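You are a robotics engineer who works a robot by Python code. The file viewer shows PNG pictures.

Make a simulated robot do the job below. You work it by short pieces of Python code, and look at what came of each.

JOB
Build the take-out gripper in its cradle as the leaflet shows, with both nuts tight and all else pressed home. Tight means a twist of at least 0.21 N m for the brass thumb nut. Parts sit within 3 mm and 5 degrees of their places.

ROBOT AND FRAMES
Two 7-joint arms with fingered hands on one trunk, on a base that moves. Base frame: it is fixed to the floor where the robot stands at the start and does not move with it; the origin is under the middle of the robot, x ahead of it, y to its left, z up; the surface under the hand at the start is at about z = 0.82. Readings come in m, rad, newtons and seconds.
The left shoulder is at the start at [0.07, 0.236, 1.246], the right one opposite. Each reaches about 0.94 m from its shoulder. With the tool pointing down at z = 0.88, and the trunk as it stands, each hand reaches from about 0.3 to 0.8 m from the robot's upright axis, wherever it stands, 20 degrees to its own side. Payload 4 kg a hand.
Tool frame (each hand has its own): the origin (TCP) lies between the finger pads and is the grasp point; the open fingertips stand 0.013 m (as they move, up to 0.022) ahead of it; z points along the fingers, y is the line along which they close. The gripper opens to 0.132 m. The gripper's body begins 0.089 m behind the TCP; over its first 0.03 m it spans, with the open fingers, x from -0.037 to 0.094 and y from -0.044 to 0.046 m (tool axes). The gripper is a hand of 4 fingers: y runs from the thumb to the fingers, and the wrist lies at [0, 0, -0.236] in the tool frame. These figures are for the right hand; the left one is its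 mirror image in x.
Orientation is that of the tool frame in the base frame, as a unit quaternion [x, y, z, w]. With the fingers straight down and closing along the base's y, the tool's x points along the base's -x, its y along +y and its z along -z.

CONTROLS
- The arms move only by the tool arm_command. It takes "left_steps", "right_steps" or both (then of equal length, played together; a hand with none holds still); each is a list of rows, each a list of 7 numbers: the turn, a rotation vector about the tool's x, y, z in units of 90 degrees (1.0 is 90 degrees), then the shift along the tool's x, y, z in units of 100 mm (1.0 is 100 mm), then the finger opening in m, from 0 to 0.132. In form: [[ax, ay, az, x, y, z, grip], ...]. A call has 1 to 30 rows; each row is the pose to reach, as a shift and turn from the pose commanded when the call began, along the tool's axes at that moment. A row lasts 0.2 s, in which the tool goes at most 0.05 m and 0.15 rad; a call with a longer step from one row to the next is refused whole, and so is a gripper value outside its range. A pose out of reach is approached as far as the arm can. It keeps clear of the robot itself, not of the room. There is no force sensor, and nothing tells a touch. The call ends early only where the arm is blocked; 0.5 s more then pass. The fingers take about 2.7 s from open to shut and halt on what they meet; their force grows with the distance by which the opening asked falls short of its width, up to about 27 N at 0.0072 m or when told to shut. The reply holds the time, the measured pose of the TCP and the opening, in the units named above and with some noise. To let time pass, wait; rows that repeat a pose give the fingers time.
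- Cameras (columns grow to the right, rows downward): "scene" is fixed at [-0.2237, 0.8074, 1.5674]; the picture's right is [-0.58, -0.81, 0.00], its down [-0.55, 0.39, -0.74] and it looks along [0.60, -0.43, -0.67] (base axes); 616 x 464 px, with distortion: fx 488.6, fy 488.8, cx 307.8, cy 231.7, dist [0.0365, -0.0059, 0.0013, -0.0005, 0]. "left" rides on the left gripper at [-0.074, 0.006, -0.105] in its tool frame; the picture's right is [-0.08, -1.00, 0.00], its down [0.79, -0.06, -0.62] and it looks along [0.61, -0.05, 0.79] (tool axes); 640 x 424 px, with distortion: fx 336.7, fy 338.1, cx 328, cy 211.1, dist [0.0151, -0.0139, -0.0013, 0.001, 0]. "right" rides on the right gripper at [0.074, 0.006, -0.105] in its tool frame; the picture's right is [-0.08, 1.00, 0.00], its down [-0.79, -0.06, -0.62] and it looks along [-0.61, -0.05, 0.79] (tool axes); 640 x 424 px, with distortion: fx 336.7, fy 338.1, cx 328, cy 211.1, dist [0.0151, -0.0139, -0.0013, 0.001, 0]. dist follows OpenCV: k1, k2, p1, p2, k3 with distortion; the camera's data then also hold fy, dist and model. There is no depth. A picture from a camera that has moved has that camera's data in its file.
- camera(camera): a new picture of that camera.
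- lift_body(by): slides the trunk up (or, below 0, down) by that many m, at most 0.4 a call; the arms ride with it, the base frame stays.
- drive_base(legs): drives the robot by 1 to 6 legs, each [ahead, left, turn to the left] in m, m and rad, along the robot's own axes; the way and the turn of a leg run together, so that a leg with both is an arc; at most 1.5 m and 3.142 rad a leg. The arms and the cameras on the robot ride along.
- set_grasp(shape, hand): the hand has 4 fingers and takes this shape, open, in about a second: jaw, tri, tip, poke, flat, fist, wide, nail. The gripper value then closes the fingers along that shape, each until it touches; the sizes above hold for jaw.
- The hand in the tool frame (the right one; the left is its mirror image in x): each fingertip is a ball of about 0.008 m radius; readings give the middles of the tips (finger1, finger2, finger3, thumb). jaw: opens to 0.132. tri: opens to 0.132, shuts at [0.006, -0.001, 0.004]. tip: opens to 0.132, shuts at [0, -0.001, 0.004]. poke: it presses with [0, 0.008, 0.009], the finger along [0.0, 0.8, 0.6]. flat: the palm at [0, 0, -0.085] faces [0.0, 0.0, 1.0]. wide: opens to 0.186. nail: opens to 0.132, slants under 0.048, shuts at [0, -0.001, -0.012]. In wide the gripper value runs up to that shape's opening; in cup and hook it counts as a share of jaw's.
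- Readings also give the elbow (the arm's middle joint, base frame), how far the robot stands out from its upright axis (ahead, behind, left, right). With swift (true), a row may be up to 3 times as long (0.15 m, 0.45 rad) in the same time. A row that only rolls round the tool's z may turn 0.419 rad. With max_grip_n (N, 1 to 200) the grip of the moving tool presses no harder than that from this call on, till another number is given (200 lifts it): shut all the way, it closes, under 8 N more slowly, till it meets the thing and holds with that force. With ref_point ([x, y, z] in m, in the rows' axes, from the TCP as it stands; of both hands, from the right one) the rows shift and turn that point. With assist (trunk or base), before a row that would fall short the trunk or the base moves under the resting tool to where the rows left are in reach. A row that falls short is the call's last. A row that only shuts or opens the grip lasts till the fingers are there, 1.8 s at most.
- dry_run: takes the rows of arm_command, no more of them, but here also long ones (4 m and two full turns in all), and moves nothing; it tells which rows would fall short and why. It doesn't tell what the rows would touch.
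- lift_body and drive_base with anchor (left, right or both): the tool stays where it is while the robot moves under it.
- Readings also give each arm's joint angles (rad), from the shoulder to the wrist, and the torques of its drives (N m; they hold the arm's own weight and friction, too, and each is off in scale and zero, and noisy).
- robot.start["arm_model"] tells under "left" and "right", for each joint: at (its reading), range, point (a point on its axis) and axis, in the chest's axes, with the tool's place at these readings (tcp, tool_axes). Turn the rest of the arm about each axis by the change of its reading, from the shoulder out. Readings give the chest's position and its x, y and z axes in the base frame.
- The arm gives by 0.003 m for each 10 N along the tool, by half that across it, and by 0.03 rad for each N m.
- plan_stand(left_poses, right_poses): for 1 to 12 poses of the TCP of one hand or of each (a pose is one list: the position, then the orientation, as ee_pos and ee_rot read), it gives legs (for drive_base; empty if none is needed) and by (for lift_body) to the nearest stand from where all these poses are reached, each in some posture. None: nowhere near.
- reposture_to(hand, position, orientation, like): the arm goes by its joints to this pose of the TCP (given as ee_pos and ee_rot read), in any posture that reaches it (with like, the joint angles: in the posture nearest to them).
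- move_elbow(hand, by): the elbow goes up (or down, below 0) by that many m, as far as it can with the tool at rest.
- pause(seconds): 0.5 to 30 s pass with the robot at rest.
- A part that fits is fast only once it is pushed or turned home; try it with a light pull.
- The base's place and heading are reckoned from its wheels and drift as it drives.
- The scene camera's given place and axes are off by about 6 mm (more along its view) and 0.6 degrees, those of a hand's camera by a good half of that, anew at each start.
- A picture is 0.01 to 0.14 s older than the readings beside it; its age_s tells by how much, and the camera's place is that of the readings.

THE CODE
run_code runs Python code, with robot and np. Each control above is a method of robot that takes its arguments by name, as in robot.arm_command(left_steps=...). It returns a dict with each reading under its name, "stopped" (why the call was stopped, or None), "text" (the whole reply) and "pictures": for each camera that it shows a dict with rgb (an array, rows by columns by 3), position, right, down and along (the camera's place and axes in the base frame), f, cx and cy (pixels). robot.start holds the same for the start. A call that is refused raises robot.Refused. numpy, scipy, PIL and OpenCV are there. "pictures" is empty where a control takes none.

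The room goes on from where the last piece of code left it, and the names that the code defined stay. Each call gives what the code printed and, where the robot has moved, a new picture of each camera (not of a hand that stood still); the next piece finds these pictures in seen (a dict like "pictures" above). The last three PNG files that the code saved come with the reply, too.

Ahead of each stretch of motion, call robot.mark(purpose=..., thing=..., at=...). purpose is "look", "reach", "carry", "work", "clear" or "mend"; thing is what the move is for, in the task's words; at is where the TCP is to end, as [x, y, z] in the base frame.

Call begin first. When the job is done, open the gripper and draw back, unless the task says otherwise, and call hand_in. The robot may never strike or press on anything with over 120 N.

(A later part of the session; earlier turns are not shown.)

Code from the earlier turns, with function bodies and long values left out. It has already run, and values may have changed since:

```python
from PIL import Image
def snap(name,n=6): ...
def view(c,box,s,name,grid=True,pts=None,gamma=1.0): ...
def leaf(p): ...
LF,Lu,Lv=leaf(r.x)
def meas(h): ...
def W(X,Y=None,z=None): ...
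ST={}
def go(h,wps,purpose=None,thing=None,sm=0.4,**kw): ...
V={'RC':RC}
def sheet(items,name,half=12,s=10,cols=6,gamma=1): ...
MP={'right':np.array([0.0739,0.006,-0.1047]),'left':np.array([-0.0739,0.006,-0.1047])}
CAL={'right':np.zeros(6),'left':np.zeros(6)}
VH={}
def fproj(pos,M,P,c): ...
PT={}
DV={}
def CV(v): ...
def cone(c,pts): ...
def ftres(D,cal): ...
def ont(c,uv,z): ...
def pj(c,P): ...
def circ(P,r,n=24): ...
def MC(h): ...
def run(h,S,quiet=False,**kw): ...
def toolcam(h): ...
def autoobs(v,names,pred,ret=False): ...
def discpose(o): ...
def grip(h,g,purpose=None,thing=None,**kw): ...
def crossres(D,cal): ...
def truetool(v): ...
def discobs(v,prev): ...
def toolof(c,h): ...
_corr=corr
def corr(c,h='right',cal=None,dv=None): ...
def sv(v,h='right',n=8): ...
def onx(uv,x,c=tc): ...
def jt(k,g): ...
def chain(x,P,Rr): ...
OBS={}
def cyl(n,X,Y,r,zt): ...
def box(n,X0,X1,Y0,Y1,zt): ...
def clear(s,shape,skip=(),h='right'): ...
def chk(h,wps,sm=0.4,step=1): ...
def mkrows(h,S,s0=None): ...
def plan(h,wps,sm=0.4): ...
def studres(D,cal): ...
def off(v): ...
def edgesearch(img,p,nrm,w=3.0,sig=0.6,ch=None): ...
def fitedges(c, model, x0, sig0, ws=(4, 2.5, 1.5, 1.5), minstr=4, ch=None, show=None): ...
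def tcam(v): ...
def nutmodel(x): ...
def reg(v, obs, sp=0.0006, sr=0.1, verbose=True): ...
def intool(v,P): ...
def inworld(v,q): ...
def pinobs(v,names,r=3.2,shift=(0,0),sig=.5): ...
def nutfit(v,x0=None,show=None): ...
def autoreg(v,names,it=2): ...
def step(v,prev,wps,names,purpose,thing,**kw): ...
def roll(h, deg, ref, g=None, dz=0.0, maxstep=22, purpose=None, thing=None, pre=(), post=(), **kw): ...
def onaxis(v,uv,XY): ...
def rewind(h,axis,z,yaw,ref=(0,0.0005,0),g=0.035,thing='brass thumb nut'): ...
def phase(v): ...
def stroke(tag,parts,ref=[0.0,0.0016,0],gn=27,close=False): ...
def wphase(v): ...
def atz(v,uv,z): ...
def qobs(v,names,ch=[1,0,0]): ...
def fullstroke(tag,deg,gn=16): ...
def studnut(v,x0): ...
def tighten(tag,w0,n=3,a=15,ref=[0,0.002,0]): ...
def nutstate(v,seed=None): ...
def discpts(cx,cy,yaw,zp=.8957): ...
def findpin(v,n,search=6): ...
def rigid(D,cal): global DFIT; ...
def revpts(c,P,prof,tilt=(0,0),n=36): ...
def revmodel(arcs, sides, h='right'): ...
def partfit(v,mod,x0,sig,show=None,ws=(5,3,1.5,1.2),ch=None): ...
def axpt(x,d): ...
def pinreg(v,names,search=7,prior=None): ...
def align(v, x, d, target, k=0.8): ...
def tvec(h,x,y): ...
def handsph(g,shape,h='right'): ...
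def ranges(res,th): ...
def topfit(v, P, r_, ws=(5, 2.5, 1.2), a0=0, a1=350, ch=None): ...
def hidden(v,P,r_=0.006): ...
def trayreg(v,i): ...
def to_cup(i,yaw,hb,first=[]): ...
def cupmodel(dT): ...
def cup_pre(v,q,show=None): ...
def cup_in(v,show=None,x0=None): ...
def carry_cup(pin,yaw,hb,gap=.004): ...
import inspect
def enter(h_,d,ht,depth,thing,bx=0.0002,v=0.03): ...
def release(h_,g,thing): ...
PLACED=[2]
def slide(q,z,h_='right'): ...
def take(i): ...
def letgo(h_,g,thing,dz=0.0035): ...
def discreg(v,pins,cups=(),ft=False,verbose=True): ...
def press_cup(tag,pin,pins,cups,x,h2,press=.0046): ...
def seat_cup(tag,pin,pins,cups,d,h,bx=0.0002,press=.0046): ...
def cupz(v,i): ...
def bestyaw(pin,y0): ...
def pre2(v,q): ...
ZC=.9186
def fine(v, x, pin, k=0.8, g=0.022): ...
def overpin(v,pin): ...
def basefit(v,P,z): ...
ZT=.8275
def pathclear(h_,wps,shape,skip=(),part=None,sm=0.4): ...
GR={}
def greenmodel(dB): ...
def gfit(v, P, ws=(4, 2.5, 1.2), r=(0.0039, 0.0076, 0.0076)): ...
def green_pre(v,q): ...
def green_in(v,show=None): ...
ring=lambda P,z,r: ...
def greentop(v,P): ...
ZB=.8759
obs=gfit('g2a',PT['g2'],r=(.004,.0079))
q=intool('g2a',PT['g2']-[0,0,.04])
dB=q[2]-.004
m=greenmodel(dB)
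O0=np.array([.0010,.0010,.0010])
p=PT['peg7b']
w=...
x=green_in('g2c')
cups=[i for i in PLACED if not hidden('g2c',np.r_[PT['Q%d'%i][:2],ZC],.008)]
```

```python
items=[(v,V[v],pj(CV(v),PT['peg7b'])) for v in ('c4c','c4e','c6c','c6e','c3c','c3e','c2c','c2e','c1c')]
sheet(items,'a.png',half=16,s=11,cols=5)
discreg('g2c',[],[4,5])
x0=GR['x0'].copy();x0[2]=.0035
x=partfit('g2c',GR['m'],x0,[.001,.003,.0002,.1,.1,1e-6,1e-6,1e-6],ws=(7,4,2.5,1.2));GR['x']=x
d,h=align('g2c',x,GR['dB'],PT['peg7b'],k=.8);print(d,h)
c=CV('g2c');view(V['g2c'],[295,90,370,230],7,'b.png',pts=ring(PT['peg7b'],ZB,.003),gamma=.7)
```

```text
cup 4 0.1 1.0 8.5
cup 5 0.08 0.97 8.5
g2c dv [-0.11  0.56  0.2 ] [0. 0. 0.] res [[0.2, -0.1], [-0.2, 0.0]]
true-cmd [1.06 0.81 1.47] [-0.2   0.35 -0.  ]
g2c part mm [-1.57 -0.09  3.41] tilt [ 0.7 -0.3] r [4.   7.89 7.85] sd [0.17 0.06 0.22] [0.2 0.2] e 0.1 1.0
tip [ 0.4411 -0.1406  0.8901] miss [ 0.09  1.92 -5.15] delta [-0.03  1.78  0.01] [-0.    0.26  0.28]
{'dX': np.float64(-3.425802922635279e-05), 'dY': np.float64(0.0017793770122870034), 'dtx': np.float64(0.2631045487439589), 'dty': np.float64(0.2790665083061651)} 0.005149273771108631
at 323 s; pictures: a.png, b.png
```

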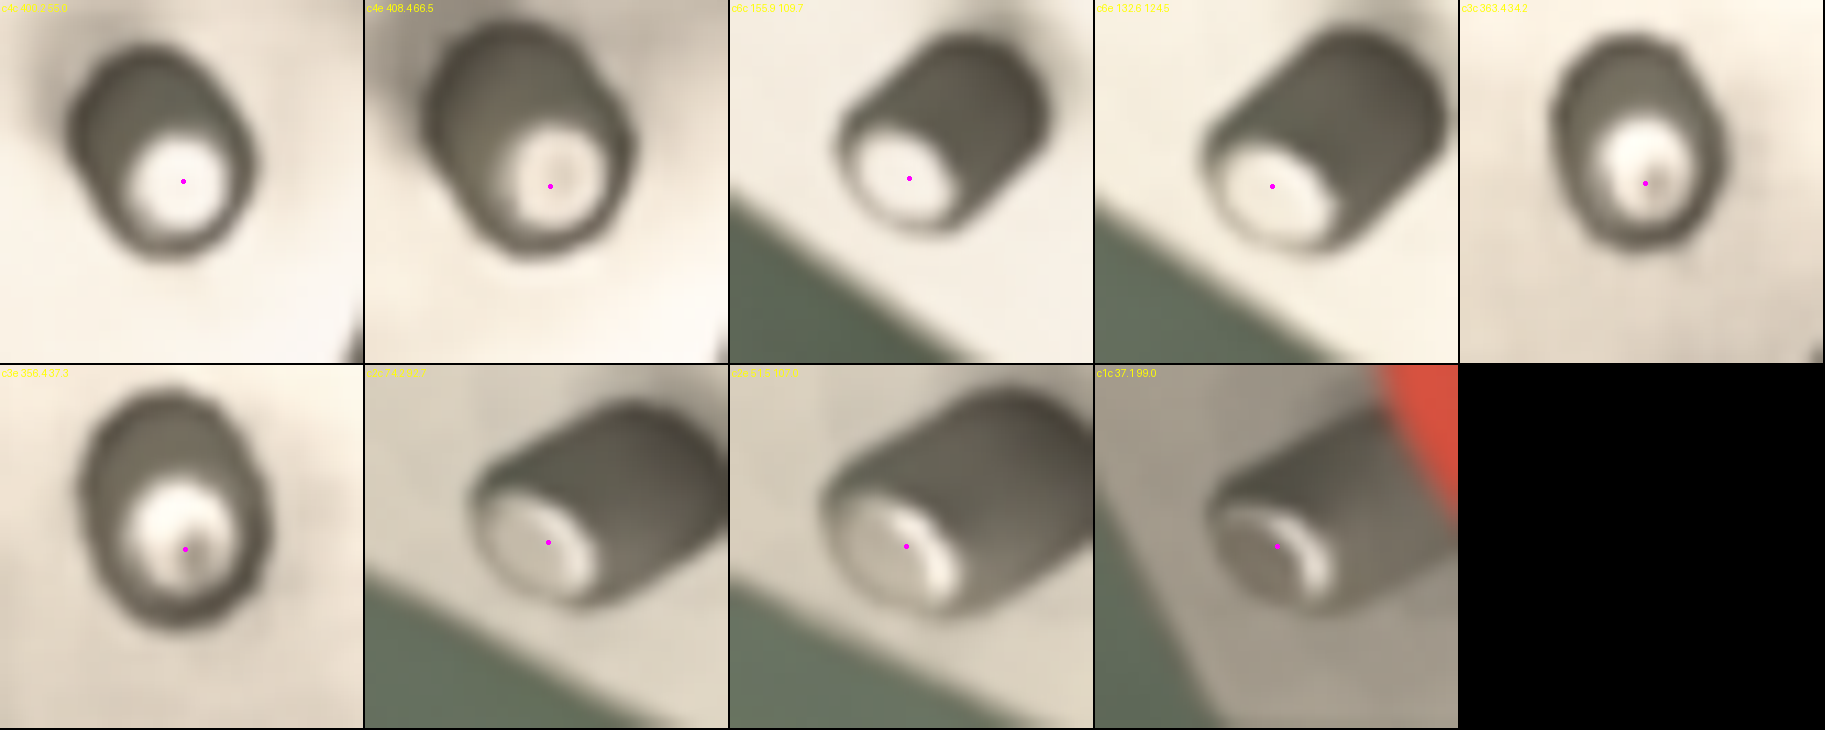

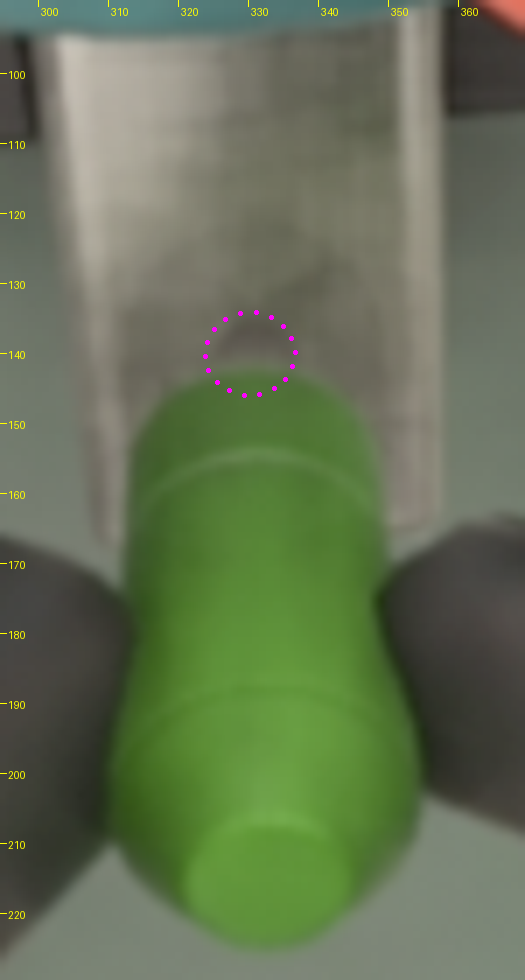

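```python
PT['peg7b']=np.array([.4412,-.1389,.8852])
d,h=align('g2c',x,GR['dB'],PT['peg7b'],k=.8)
enter('right',d,h,0.004,'green pin',bx=0.0)
def green_in2(v,z=.003):
    x0=GR['x'].copy();x0[2]=z
    x=partfit(v,GR['m'],x0,[.002,.003,.0003,.1,.1,1e-6,1e-6,1e-6],ws=(7,4,2.5,1.2));GR['x']=x;return x
sv('g2d');o=discreg('g2d',[],[4,5]);x=green_in2('g2d',.0032);_,h2=align('g2d',x,GR['dB'],PT['peg7b'])
```

```text
tip [ 0.4411 -0.1406  0.8901] miss [ 0.1   1.68 -4.9 ] delta [-0.03  1.54  0.01] [-0.    0.26  0.28]
t 323.8 cmd [  0.4402  -0.1381   0.9077 -88.       0.2631   0.2791   0.006 ] | err rd [1.3 0.4 2.4] [-0.17 -0.03 -0.39] cam [-0.   1.4  1.6] [-0.27  0.16 -0.17] w 0.015 
    q [ 2.    1.16 -2.16  2.08 -1.32  0.05  2.42] tau [13.51 -5.51  7.75  0.33 -0.01 -0.18  0.19]
cup 4 0.1 1.0 8.5
cup 5 0.1 1.0 8.5
g2d dv [0.17 0.43 0.22] [ 0.  0. -0.] res [[0.2, -0.1], [-0.2, 0.0]]
true-cmd [0.92 1.27 2.23] [-0.22  0.06 -0.28]
g2d part mm [-1.65 -0.01  3.27] tilt [ 0.  -2.3] r [4.   7.89 7.85] sd [0.22 0.06 0.29] [0.2 0.2] e 0.1 1.0
tip [ 0.4413 -0.1395  0.8821] miss [-0.1   0.59  3.08] delta [ 0.04 -0.31  0.07] [-0.01 -0.3   1.86]
at 324 s; pictures: scene, right
```

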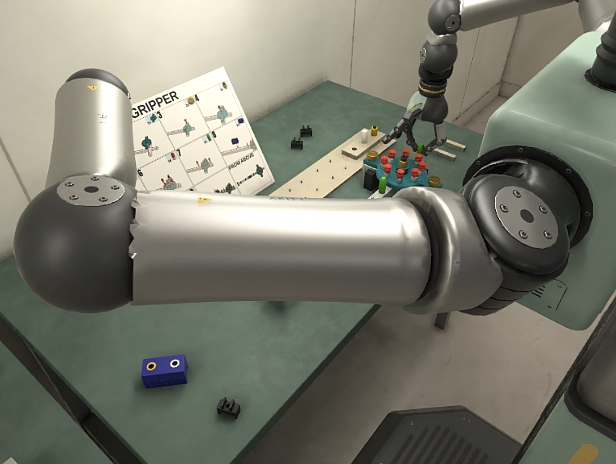

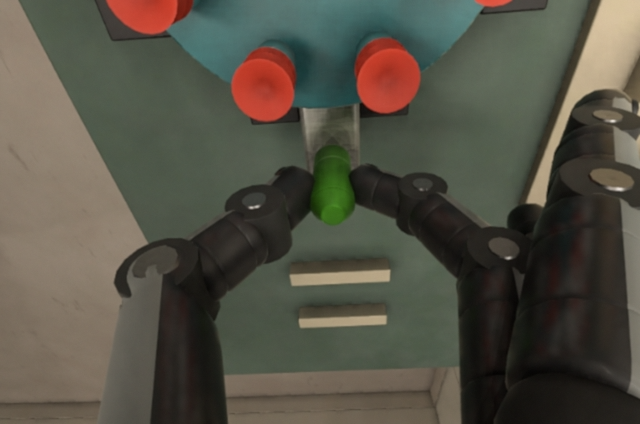

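```python
go('right',[dict(dz=-0.001,dY=-0.0007,T=.15),dict(dz=-0.0045,dX=-.0003,v=0.015)],'work','green pin')
sv('g2d2');o=discreg('g2d2',[],[4,5]);x=green_in2('g2d2',.0026);d,h2=align('g2d2',x,GR['dB'],PT['peg7b'])
```

```text
t 325.1 cmd [  0.4399  -0.1388   0.9022 -88.       0.2631   0.2791   0.006 ] | err rd [1.2 0.6 5.9] [-0.07  0.13 -0.41] cam [1.  0.7 4.6] [-0.18  0.17 -0.4 ] w 0.0151 
    q [ 1.99  1.16 -2.16  2.07 -1.31  0.04  2.42] tau [11.11 -5.3   6.36  0.55  0.07 -0.31  0.16]
cup 4 0.11 1.0 8.53
cup 5 0.1 1.0 8.51
g2d2 dv [-0.05  1.46 -0.2 ] [-0.01 -0.   -0.  ] res [[0.1, -0.1], [-0.1, -0.1]]
true-cmd [1.41 2.07 5.06] [-0.13  0.15 -0.41]
g2d2 part mm [-1.58 -0.04  2.62] tilt [ 0.2 -2.6] r [4.   7.89 7.85] sd [0.22 0.07 0.29] [0.2 0.2] e 0.17 1.0
tip [ 0.4414 -0.1395  0.8801] miss [-0.21  0.63  5.09] delta [-0.11 -0.43  0.09] [-0.01 -0.21  2.22]
at 325 s; pictures: scene
```

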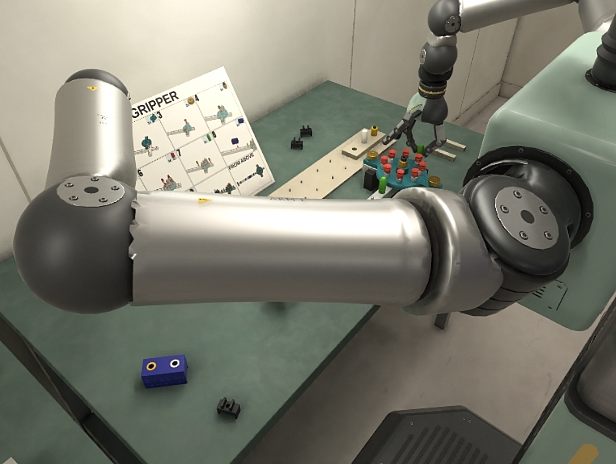

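```python
go('right',[dict(dz=-0.001,dY=-0.0011,dty=1.2,T=.2),dict(dz=-0.005,v=0.012)],'work','green pin')
sv('g2e');o=discreg('g2e',[],[4,5]);x=green_in2('g2e',.002);d,h2=align('g2e',x,GR['dB'],PT['peg7b']);greentop('g2e',PT['peg7b'])
view(V['g2e'],[295,100,370,235],7,'b.png',pts=ring(PT['peg7b'],ZB,.008) if False else None,gamma=.7)
```

```text
t 326.6 cmd [  0.4399  -0.1399   0.8962 -88.       0.2631   1.4791   0.006 ] | err rd [1.2 2.1 6.2] [-0.01  0.46 -0.18] cam [1.7 1.6 6.7] [ 0.01  0.6  -0.17] w 0.0152 
    q [ 1.98  1.18 -2.17  2.06 -1.28  0.04  2.38] tau [11.29 -4.25  5.87  0.44  0.03 -0.26  0.21]
cup 4 0.09 1.0 8.51
cup 5 0.09 1.0 8.51
g2e dv [-0.05  0.25  0.18] [0. 0. 0.] res [[0.1, -0.0], [-0.1, 0.0]]
true-cmd [1.44 2.06 6.63] [ 0.    0.53 -0.17]
g2e part mm [-1.31  0.05  1.99] tilt [ 0.7 -1.7] r [4.   7.89 7.85] sd [0.22 0.07 0.3 ] [0.2 0.3] e 0.19 1.0
tip [ 0.4415 -0.1393  0.8762] miss [-0.29  0.4   8.96] delta [-0.24  0.25  0.01] [-0.   -0.11  0.33]
top on axis z 0.9164 off 0.19
base on axis z 0.877 off 0.29
at 327 s; pictures: scene, right, b.png
```

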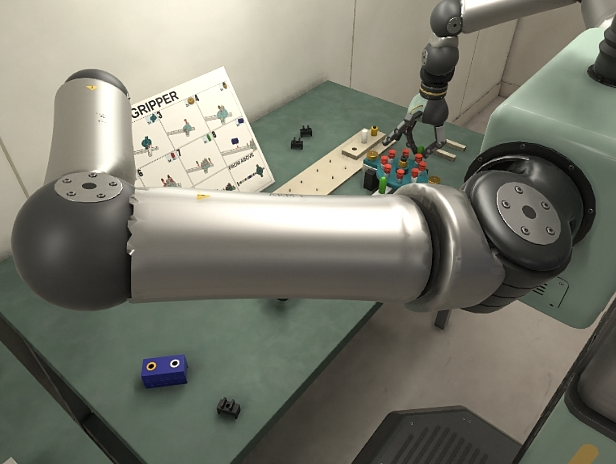

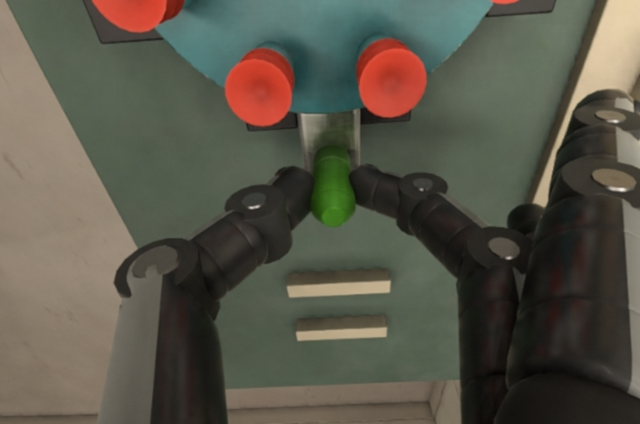

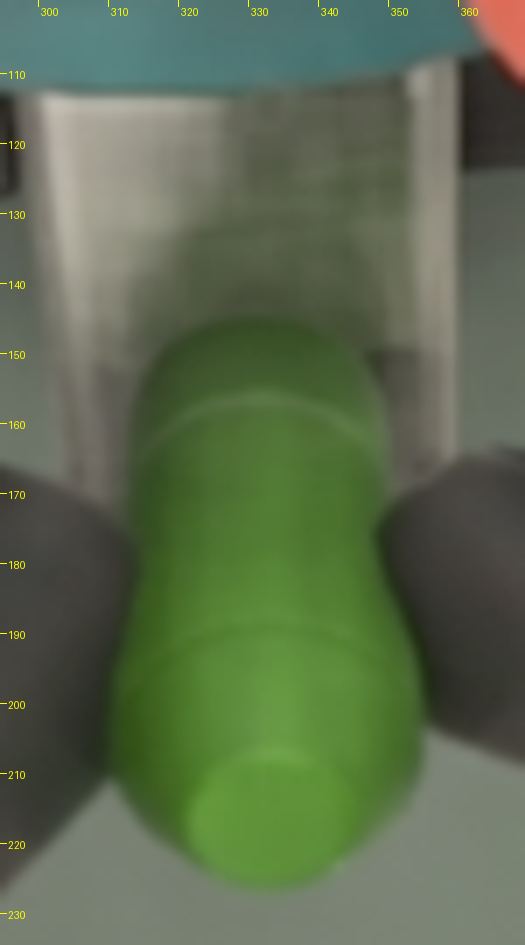

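```python
cyl('gr7',.4413,-.1392,.008,.9165)
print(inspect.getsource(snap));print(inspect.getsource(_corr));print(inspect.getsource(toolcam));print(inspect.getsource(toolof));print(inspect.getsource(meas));print(CAL,MP)
SC=snap('scene',12)
view(SC,[130,340,260,430],10,'a.png',gamma=.7)
sv('L0','left');view(V['L0'],[0,0,640,424],2,'b.png',gamma=.8)
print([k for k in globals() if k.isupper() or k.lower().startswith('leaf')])
```

```text
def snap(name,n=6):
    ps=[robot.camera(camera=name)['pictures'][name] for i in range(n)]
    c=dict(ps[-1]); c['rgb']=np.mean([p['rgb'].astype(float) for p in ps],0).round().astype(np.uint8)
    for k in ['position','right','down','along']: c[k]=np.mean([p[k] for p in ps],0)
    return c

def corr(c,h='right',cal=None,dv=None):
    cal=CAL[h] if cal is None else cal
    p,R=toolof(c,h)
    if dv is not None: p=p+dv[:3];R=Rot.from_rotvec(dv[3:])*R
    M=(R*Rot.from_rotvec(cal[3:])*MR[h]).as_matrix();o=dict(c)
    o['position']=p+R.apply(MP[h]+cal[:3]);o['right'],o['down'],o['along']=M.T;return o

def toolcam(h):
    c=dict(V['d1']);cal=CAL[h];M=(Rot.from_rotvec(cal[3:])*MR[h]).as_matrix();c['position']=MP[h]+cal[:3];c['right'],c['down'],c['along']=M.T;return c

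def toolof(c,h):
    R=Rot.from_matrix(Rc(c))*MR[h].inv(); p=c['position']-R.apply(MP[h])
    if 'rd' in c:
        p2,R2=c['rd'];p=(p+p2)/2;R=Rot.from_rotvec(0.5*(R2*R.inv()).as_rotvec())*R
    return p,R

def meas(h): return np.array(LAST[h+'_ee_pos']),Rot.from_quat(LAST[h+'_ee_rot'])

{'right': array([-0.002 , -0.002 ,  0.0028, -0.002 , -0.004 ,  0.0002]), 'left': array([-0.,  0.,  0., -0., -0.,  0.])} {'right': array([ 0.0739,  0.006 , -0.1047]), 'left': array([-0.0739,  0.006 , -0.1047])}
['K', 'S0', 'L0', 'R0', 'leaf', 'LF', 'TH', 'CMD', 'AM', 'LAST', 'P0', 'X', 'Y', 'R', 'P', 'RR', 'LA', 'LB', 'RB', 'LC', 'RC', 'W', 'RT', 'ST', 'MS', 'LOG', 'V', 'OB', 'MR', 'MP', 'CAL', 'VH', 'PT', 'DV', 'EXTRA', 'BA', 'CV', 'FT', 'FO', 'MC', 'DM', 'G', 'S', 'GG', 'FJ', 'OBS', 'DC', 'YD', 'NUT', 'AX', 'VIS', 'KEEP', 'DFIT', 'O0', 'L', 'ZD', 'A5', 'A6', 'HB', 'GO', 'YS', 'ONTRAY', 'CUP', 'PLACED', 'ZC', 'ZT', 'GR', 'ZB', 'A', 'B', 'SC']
at 327 s; pictures: a.png, b.png
```

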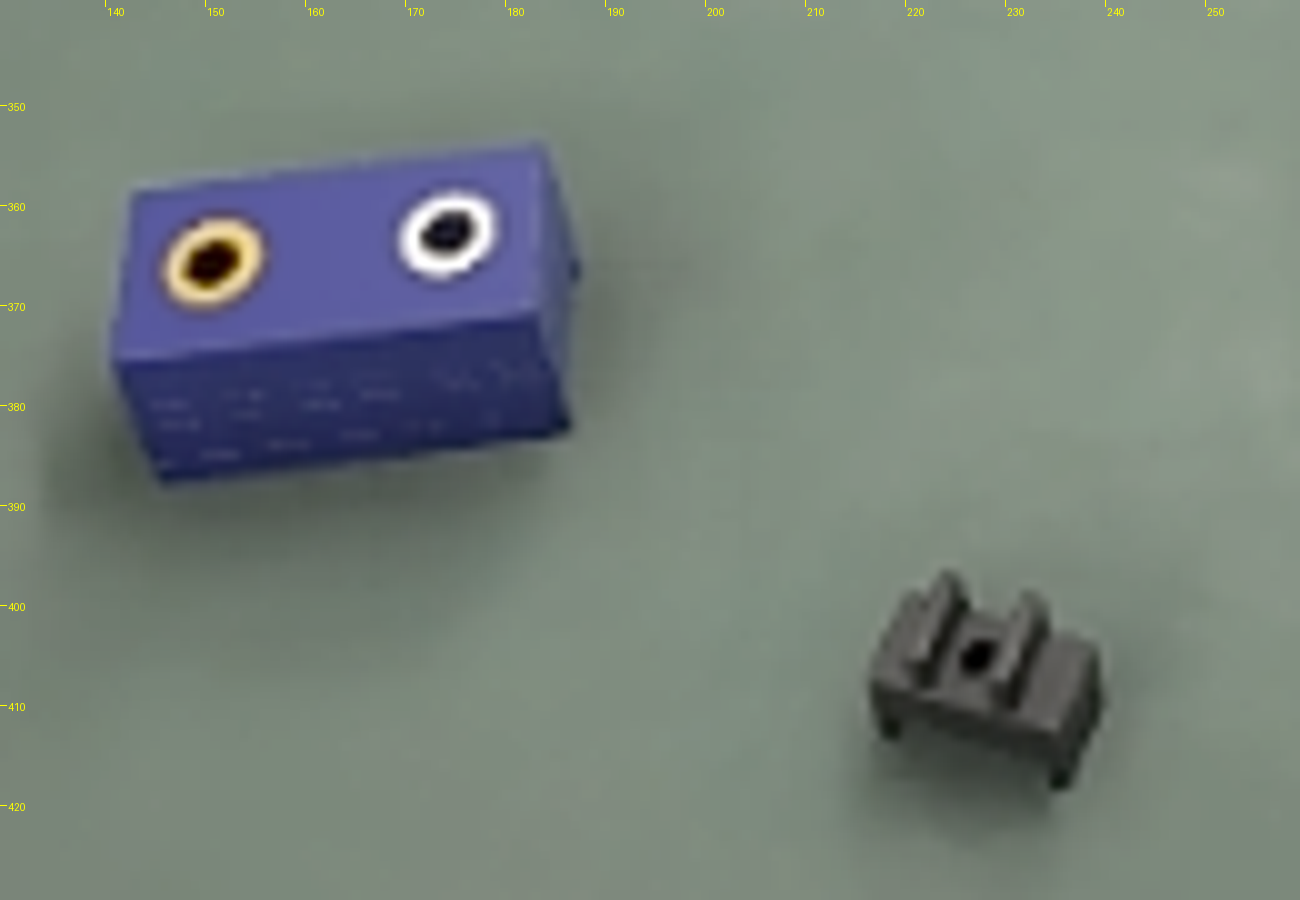

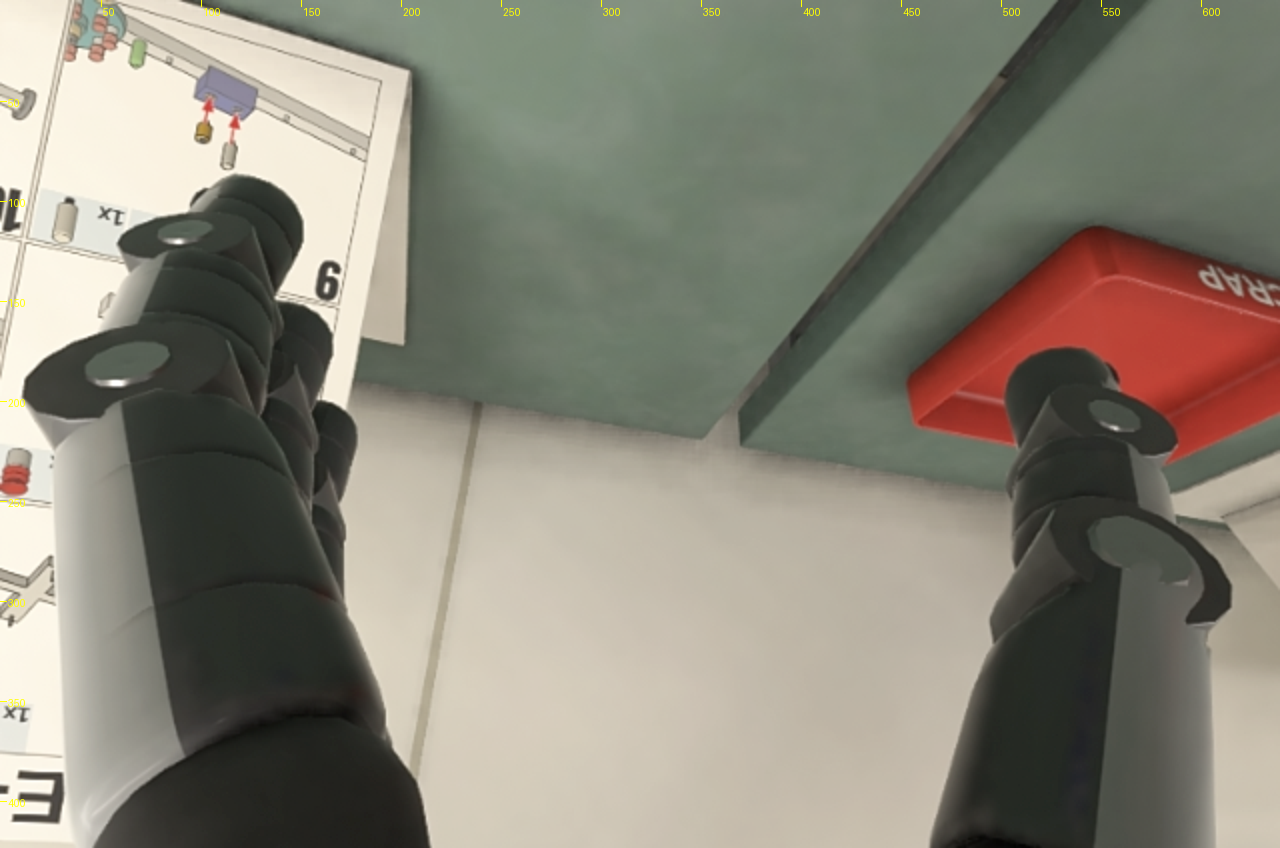

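```python
print(type(LF),type(leaf),getattr(leaf,'shape',None),getattr(LF,'shape',None))
A=view(V['c0a'],[205,300,385,400],8,None,grid=False).rotate(180)
B=view(V['L0'],[10,0,200,130],6,None,grid=False).rotate(180)
im=Image.new('RGB',(1450,1600));im.paste(A,(0,0));im.paste(B,(0,810));im.save('a.png')
c=SC
for n,uv in (('tl',(142.7,358.3)),('tr',(183.6,353.7)),('br',(183.0,370.6)),('bl',(140.4,375.4)),('brass',(150.7,365.7)),('white',(174.2,362.7))):
    print(n,[ont(c,np.array(uv),z).round(4) for z in (.85,.855)])
for n,uv in (('bl0',(145.5,387.8)),('br0',(186.5,382.8))): print(n,ont(c,np.array(uv),.82).round(4))
for n,uv in (('hole',(227.2,405)),('fl',(216.5,407.8)),('fr',(235.3,412.6)),('br',(239.3,403.8)),('bl',(220.6,398.6))): print(n,ont(c,np.array(uv),.838).round(4))
for n,uv in (('footl',(218.3,413.6)),('footr',(236.2,418.4))): print(n,ont(c,np.array(uv),.82).round(4))
# check of the scene camera against known things
for n,P in (('white',PT['white']),('b2',PT['b2']),('nutF',PT['studF']),('nutN',PT['studN']),('gr6',np.r_[PT['peg6'][:2],.916])): print(n,pj(c,P).round(1))
view(SC,[340,110,470,210],10,'b.png',pts=[pj(c,P) for P in (PT['white'],PT['b2'],PT['studF'],PT['studN'],np.r_[PT['peg6'][:2],.916])])
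```

```text
<class 'numpy.ndarray'> <class 'function'> None (4, 3)
tl [array([0.5072, 0.6488, 0.85  ]), array([0.5036, 0.6501, 0.855 ])]
tr [array([0.4606, 0.5998, 0.85  ]), array([0.4574, 0.6014, 0.855 ])]
br [array([0.4361, 0.6216, 0.85  ]), array([0.433 , 0.6231, 0.855 ])]
bl [array([0.4833, 0.671 , 0.85  ]), array([0.4799, 0.6721, 0.855 ])]
brass [array([0.4851, 0.6492, 0.85  ]), array([0.4816, 0.6506, 0.855 ])]
white [array([0.4592, 0.6211, 0.85  ]), array([0.4559, 0.6226, 0.855 ])]
bl0 [0.4779 0.6729 0.82  ]
br0 [0.4319 0.624  0.82  ]
hole [0.3408 0.6141 0.838 ]
fl [0.3505 0.628  0.838 ]
fr [0.3217 0.6149 0.838 ]
br [0.3273 0.6006 0.838 ]
bl [0.357  0.6132 0.838 ]
footl [0.3498 0.6277 0.82  ]
footr [0.3218 0.6153 0.82  ]
white [360.7 128.6]
b2 [370.4 124.9]
nutF [369.4 151.4]
nutN [431.5 176.7]
gr6 [380.6 175.2]
at 327 s; pictures: a.png, b.png
```

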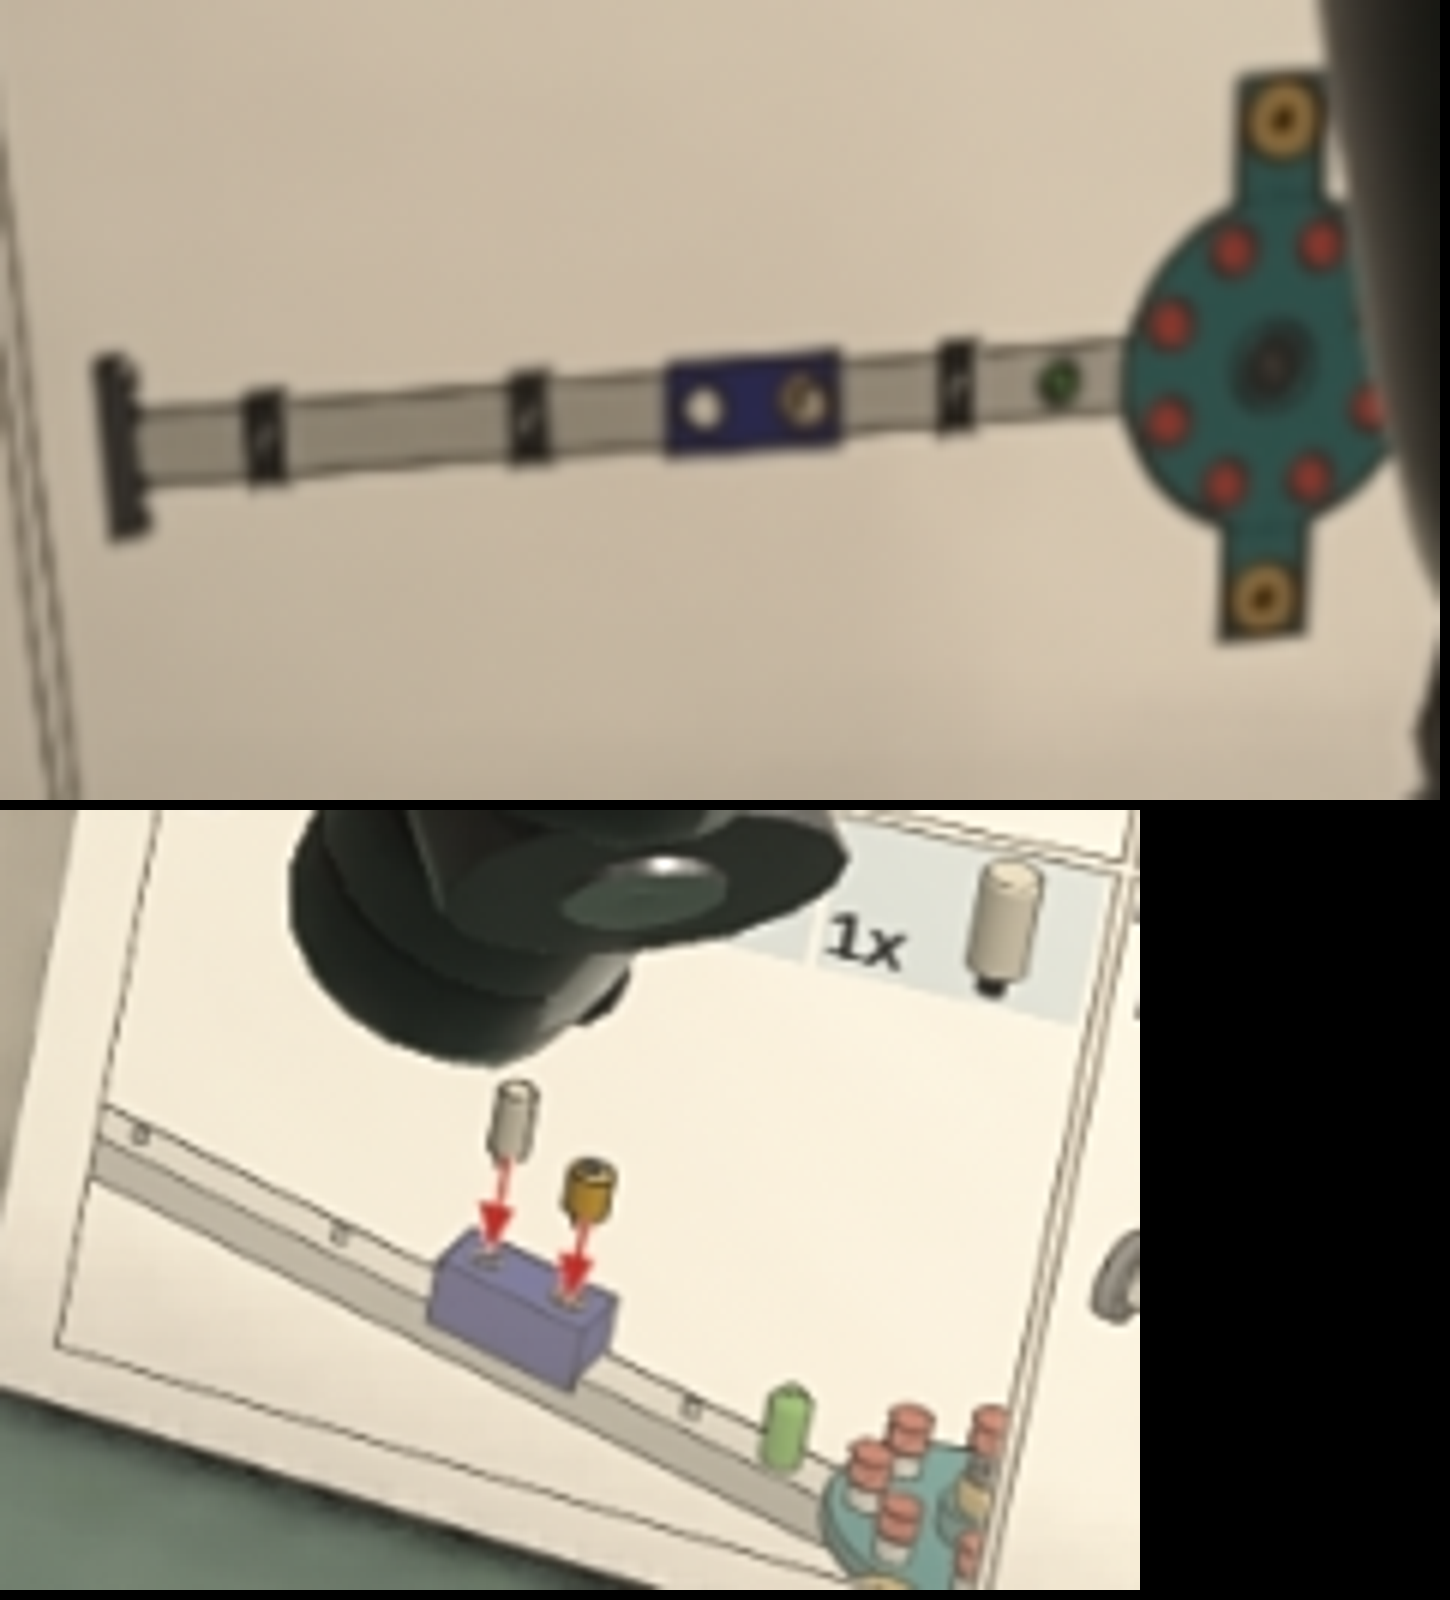

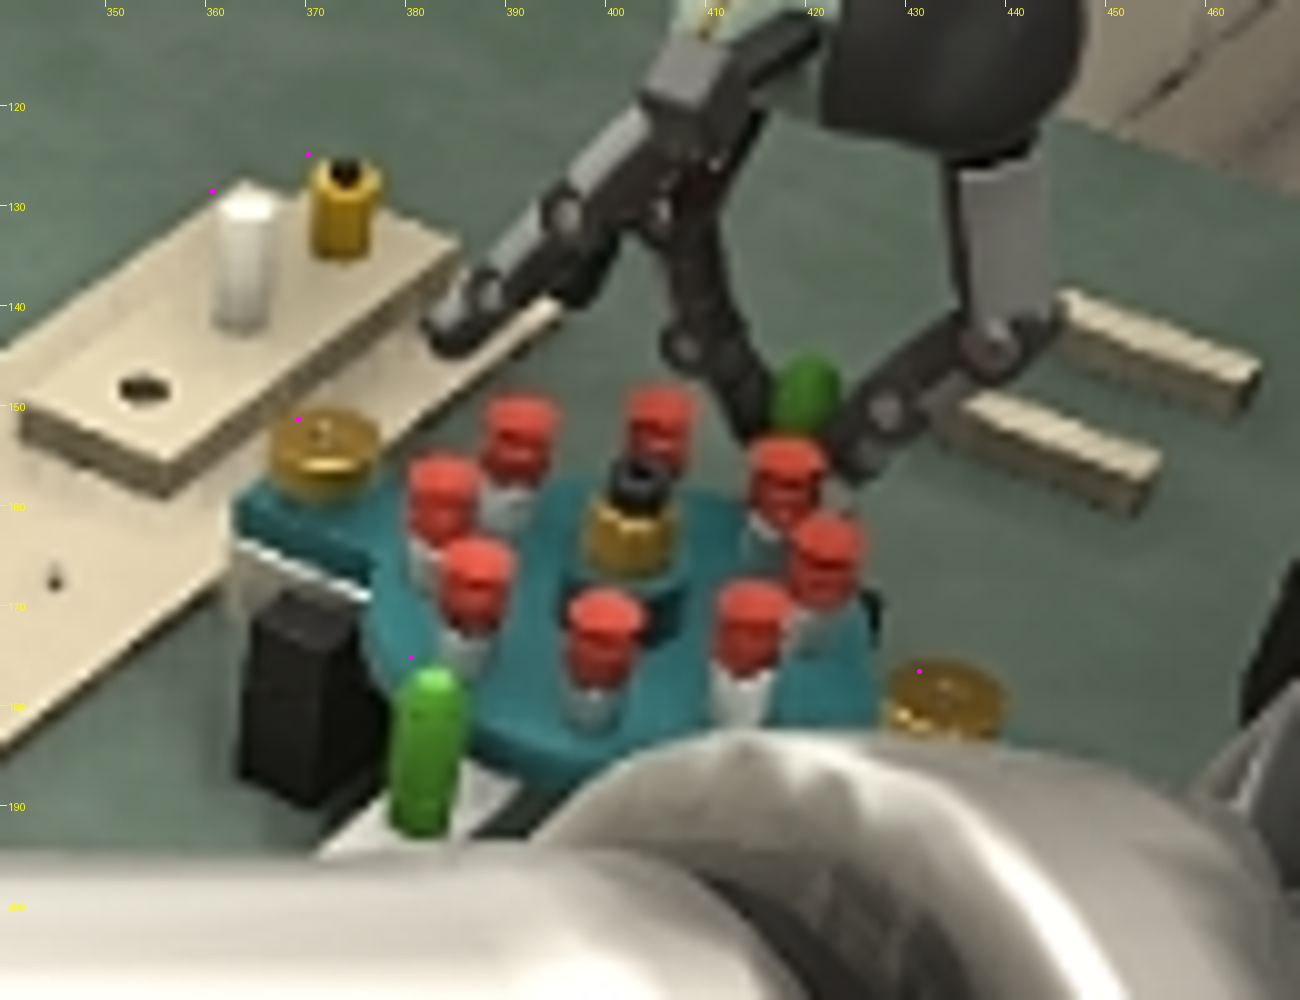

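```python
cands=[]
for v in V:
    if VH.get(v,'right')!='right': continue
    try: c=CV(v)
    except Exception: continue
    for n in ('b2','white'):
        uv=pj(c,PT[n]);dist=np.linalg.norm(W(PT[n])-c['position']);fw=(W(PT[n])-c['position'])@c['along']
        if 20<uv[0]<620 and 20<uv[1]<404 and fw>0: cands.append((n,round(float(dist),3),v,uv.round().tolist()))
cands.sort();print([c_ for c_ in cands if c_[0]=='b2'][:14]);print([c_ for c_ in cands if c_[0]=='white'][:14])
print(PT['b2'],PT['white'],OBS['b2'],OBS['white'])
```

```text
[('b2', 0.187, 'b_2', [272.0, 348.0]), ('b2', 0.188, 'b_1', [272.0, 347.0]), ('b2', 0.226, 'c4c', [313.0, 183.0]), ('b2', 0.276, 's4_1', [96.0, 294.0]), ('b2', 0.276, 's5_1', [95.0, 297.0]), ('b2', 0.278, 's5_3', [578.0, 289.0]), ('b2', 0.285, 's5_2', [523.0, 317.0]), ('b2', 0.286, 's3b_0', [166.0, 327.0]), ('b2', 0.286, 's4_2', [523.0, 321.0]), ('b2', 0.287, 'n11', [523.0, 320.0]), ('b2', 0.287, 's3b_1', [524.0, 319.0]), ('b2', 0.288, 'u_a', [167.0, 333.0]), ('b2', 0.294, 'n8', [487.0, 330.0]), ('b2', 0.296, 'u_0', [245.0, 354.0])]
[('white', 0.14, 'b_2', [296.0, 311.0]), ('white', 0.141, 'b_1', [296.0, 310.0]), ('white', 0.21, 'g2a', [298.0, 398.0]), ('white', 0.232, 's5_3', [590.0, 252.0]), ('white', 0.24, 's5_2', [542.0, 285.0]), ('white', 0.241, 's4_2', [542.0, 289.0]), ('white', 0.242, 'n11', [542.0, 288.0]), ('white', 0.242, 's3b_1', [543.0, 287.0]), ('white', 0.243, 's5_1', [162.0, 309.0]), ('white', 0.244, 's4_1', [163.0, 306.0]), ('white', 0.25, 'n8', [509.0, 302.0]), ('white', 0.252, 's3b_0', [222.0, 329.0]), ('white', 0.253, 'u_a', [223.0, 334.0]), ('white', 0.259, 'u_0', [291.0, 346.0])]
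[ 0.6266 -0.2159  0.8659] [ 0.6261 -0.1663  0.8769] ('c', 0.6266, -0.216, 0.009, 0.866) ('c', 0.626, -0.166, 0.008, 0.877)
at 327 s; pictures: none, as the robot has not moved
```

```python
ims=[]
for v,n in (('b_2','b2'),('c1e','b2'),('u_a','b2'),('b_2','white'),('c7c','white'),('u_a','white')):
    c=CV(v);P=PT[n];uv=pj(c,P);ub=pj(c,np.r_[P[:2],.841]);m=(uv+ub)/2;hh=max(np.abs(uv-ub).max()/2+22,30)
    ims.append(view(V[v],[m[0]-hh,m[1]-hh,m[0]+hh,m[1]+hh],300/hh,None,pts=[uv,ub],gamma=.8))
im=Image.new('RGB',(1830,1220))
for i,a_ in enumerate(ims): im.paste(a_,(610*(i%3),610*(i//3)))
im.save('a.png')
for n,z,sk in (('b2',.859,['b2']),('white',.868,['white','b2'])):
    p=PT[n];print(n,ranges([(y,clear(np.r_[p[:2],z,y,0,0,.03],'tip',skip=sk)[0]) for y in range(-100,222,4)],3))
box('block',.420,.454,.116,.184,.906)
print('on block b2',ranges([(y,clear(np.r_[.437,.131,.906+.017,y,0,0,.03],'tip')[0]) for y in range(-100,222,4)],3))
cyl('b2on',.437,.131,.009,.932)
print('on block white',ranges([(y,clear(np.r_[.4366,.169,.906+.026,y,0,0,.028],'tip')[0]) for y in range(-100,222,4)],3))
OBS.pop('b2on');OBS.pop('block')
```

```text
b2 ['-100..-24(-100:4)', '28..152(28:4)', '208..220(208:4)']
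white ['-100..220(-100:14)']
on block b2 ['-100..220(-92:6)']
on block white ['-100..-36(-92:14)', '36..148(84:13)', '216..220(220:6)']
at 327 s; pictures: a.png
```

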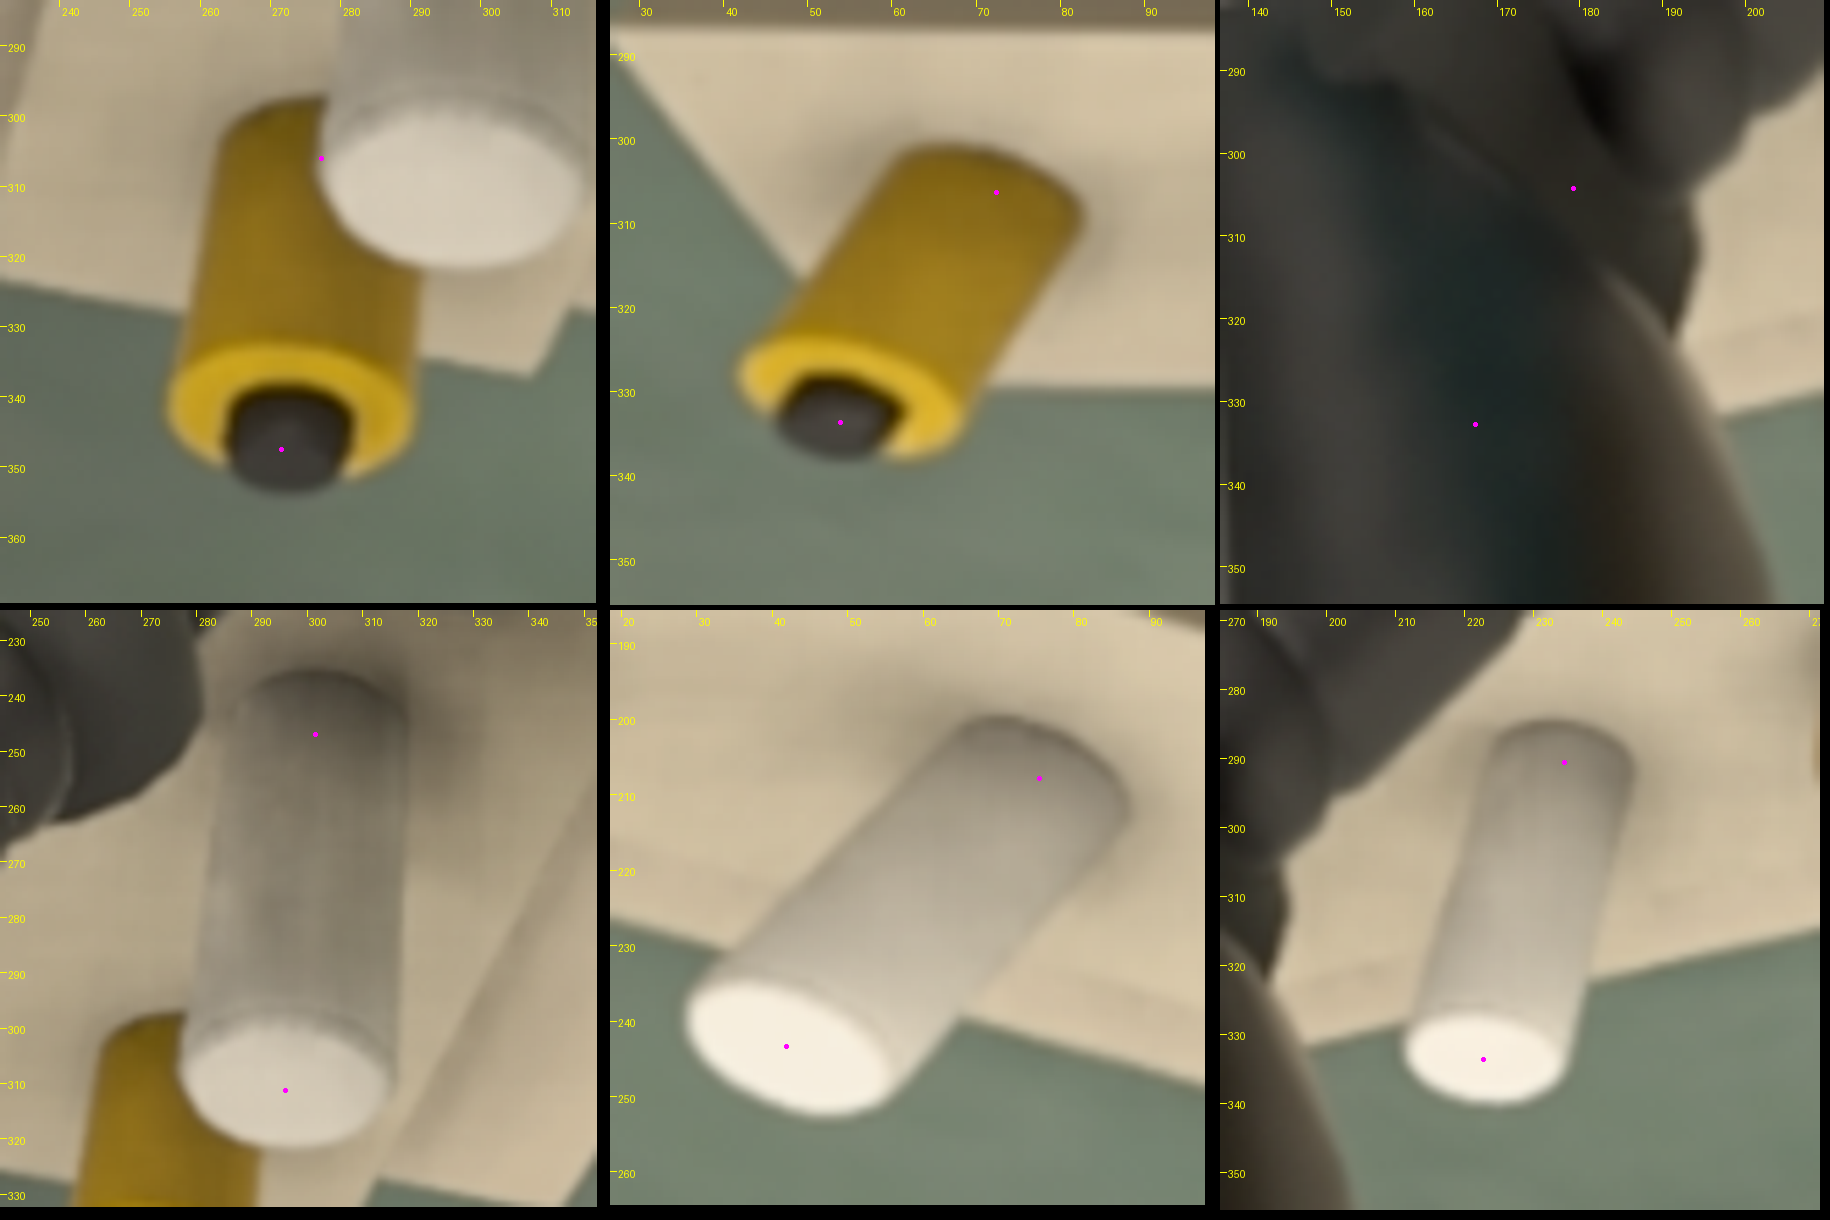

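```python
s1=ST['right'].copy();s1[2]+=.0058;s1[1]+=.0004
letgo('right',0.029,'green pin',dz=.0058)
O0=np.array([.0010,.0008,.0005]);p=PT['b2']
w=[dict(z=0.936,v=0.12),dict(z=0.945,dX=0.016,dY=-0.008),dict(X=.58,Y=-.205,z=.928,yaw=-62,tx=0,ty=0),dict(p=[p[0]-O0[0],p[1]-O0[1],.898],yaw=-55),dict(z=.8605-O0[2],v=.08)]
pathclear('right',w,'tip',skip=['b2']);chk('right',w)
go('right',w,'reach','small brass fitting')
sv('b2a');view(V['b2a'],[250,100,410,260],6,'a.png',gamma=.8,pts=[pj(CV('b2a'),PT['b2']),pj(CV('b2a'),np.r_[PT['b2'][:2],.841])])
```

```text
t 328.2 cmd [  0.4399  -0.1399   0.902  -88.       0.2631   1.4791   0.029 ] | err rd [0.1 1.  2.2] [-0.17  0.23 -0.07] cam [1.1 0.6 1.4] [-0.16  0.32 -0.06] w 0.0286 
    q [ 1.98  1.19 -2.17  2.07 -1.28  0.04  2.39] tau [13.74 -5.91  8.27 -0.5   0.05 -0.33  0.19]
11 5gr7 6gr7 9gr7 . . . . . . 10rack 6rack
11 rows: every row is in reach
t 330.8 cmd [  0.6256  -0.2167   0.86   -55.       0.       0.       0.029 ] | err rd [ 1.2 -0.5  0.7] [-0.24  0.19 -0.13] cam [2.3 0.5 1.9] [-0.37  0.25 -0.05] w 0.0286 
    q [ 1.74  0.74 -2.21  1.1  -1.14  0.34  1.37] tau [23.45 -2.    6.87 -2.28  0.03 -0.43  0.19]
at 331 s; pictures: scene, right, a.png
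```

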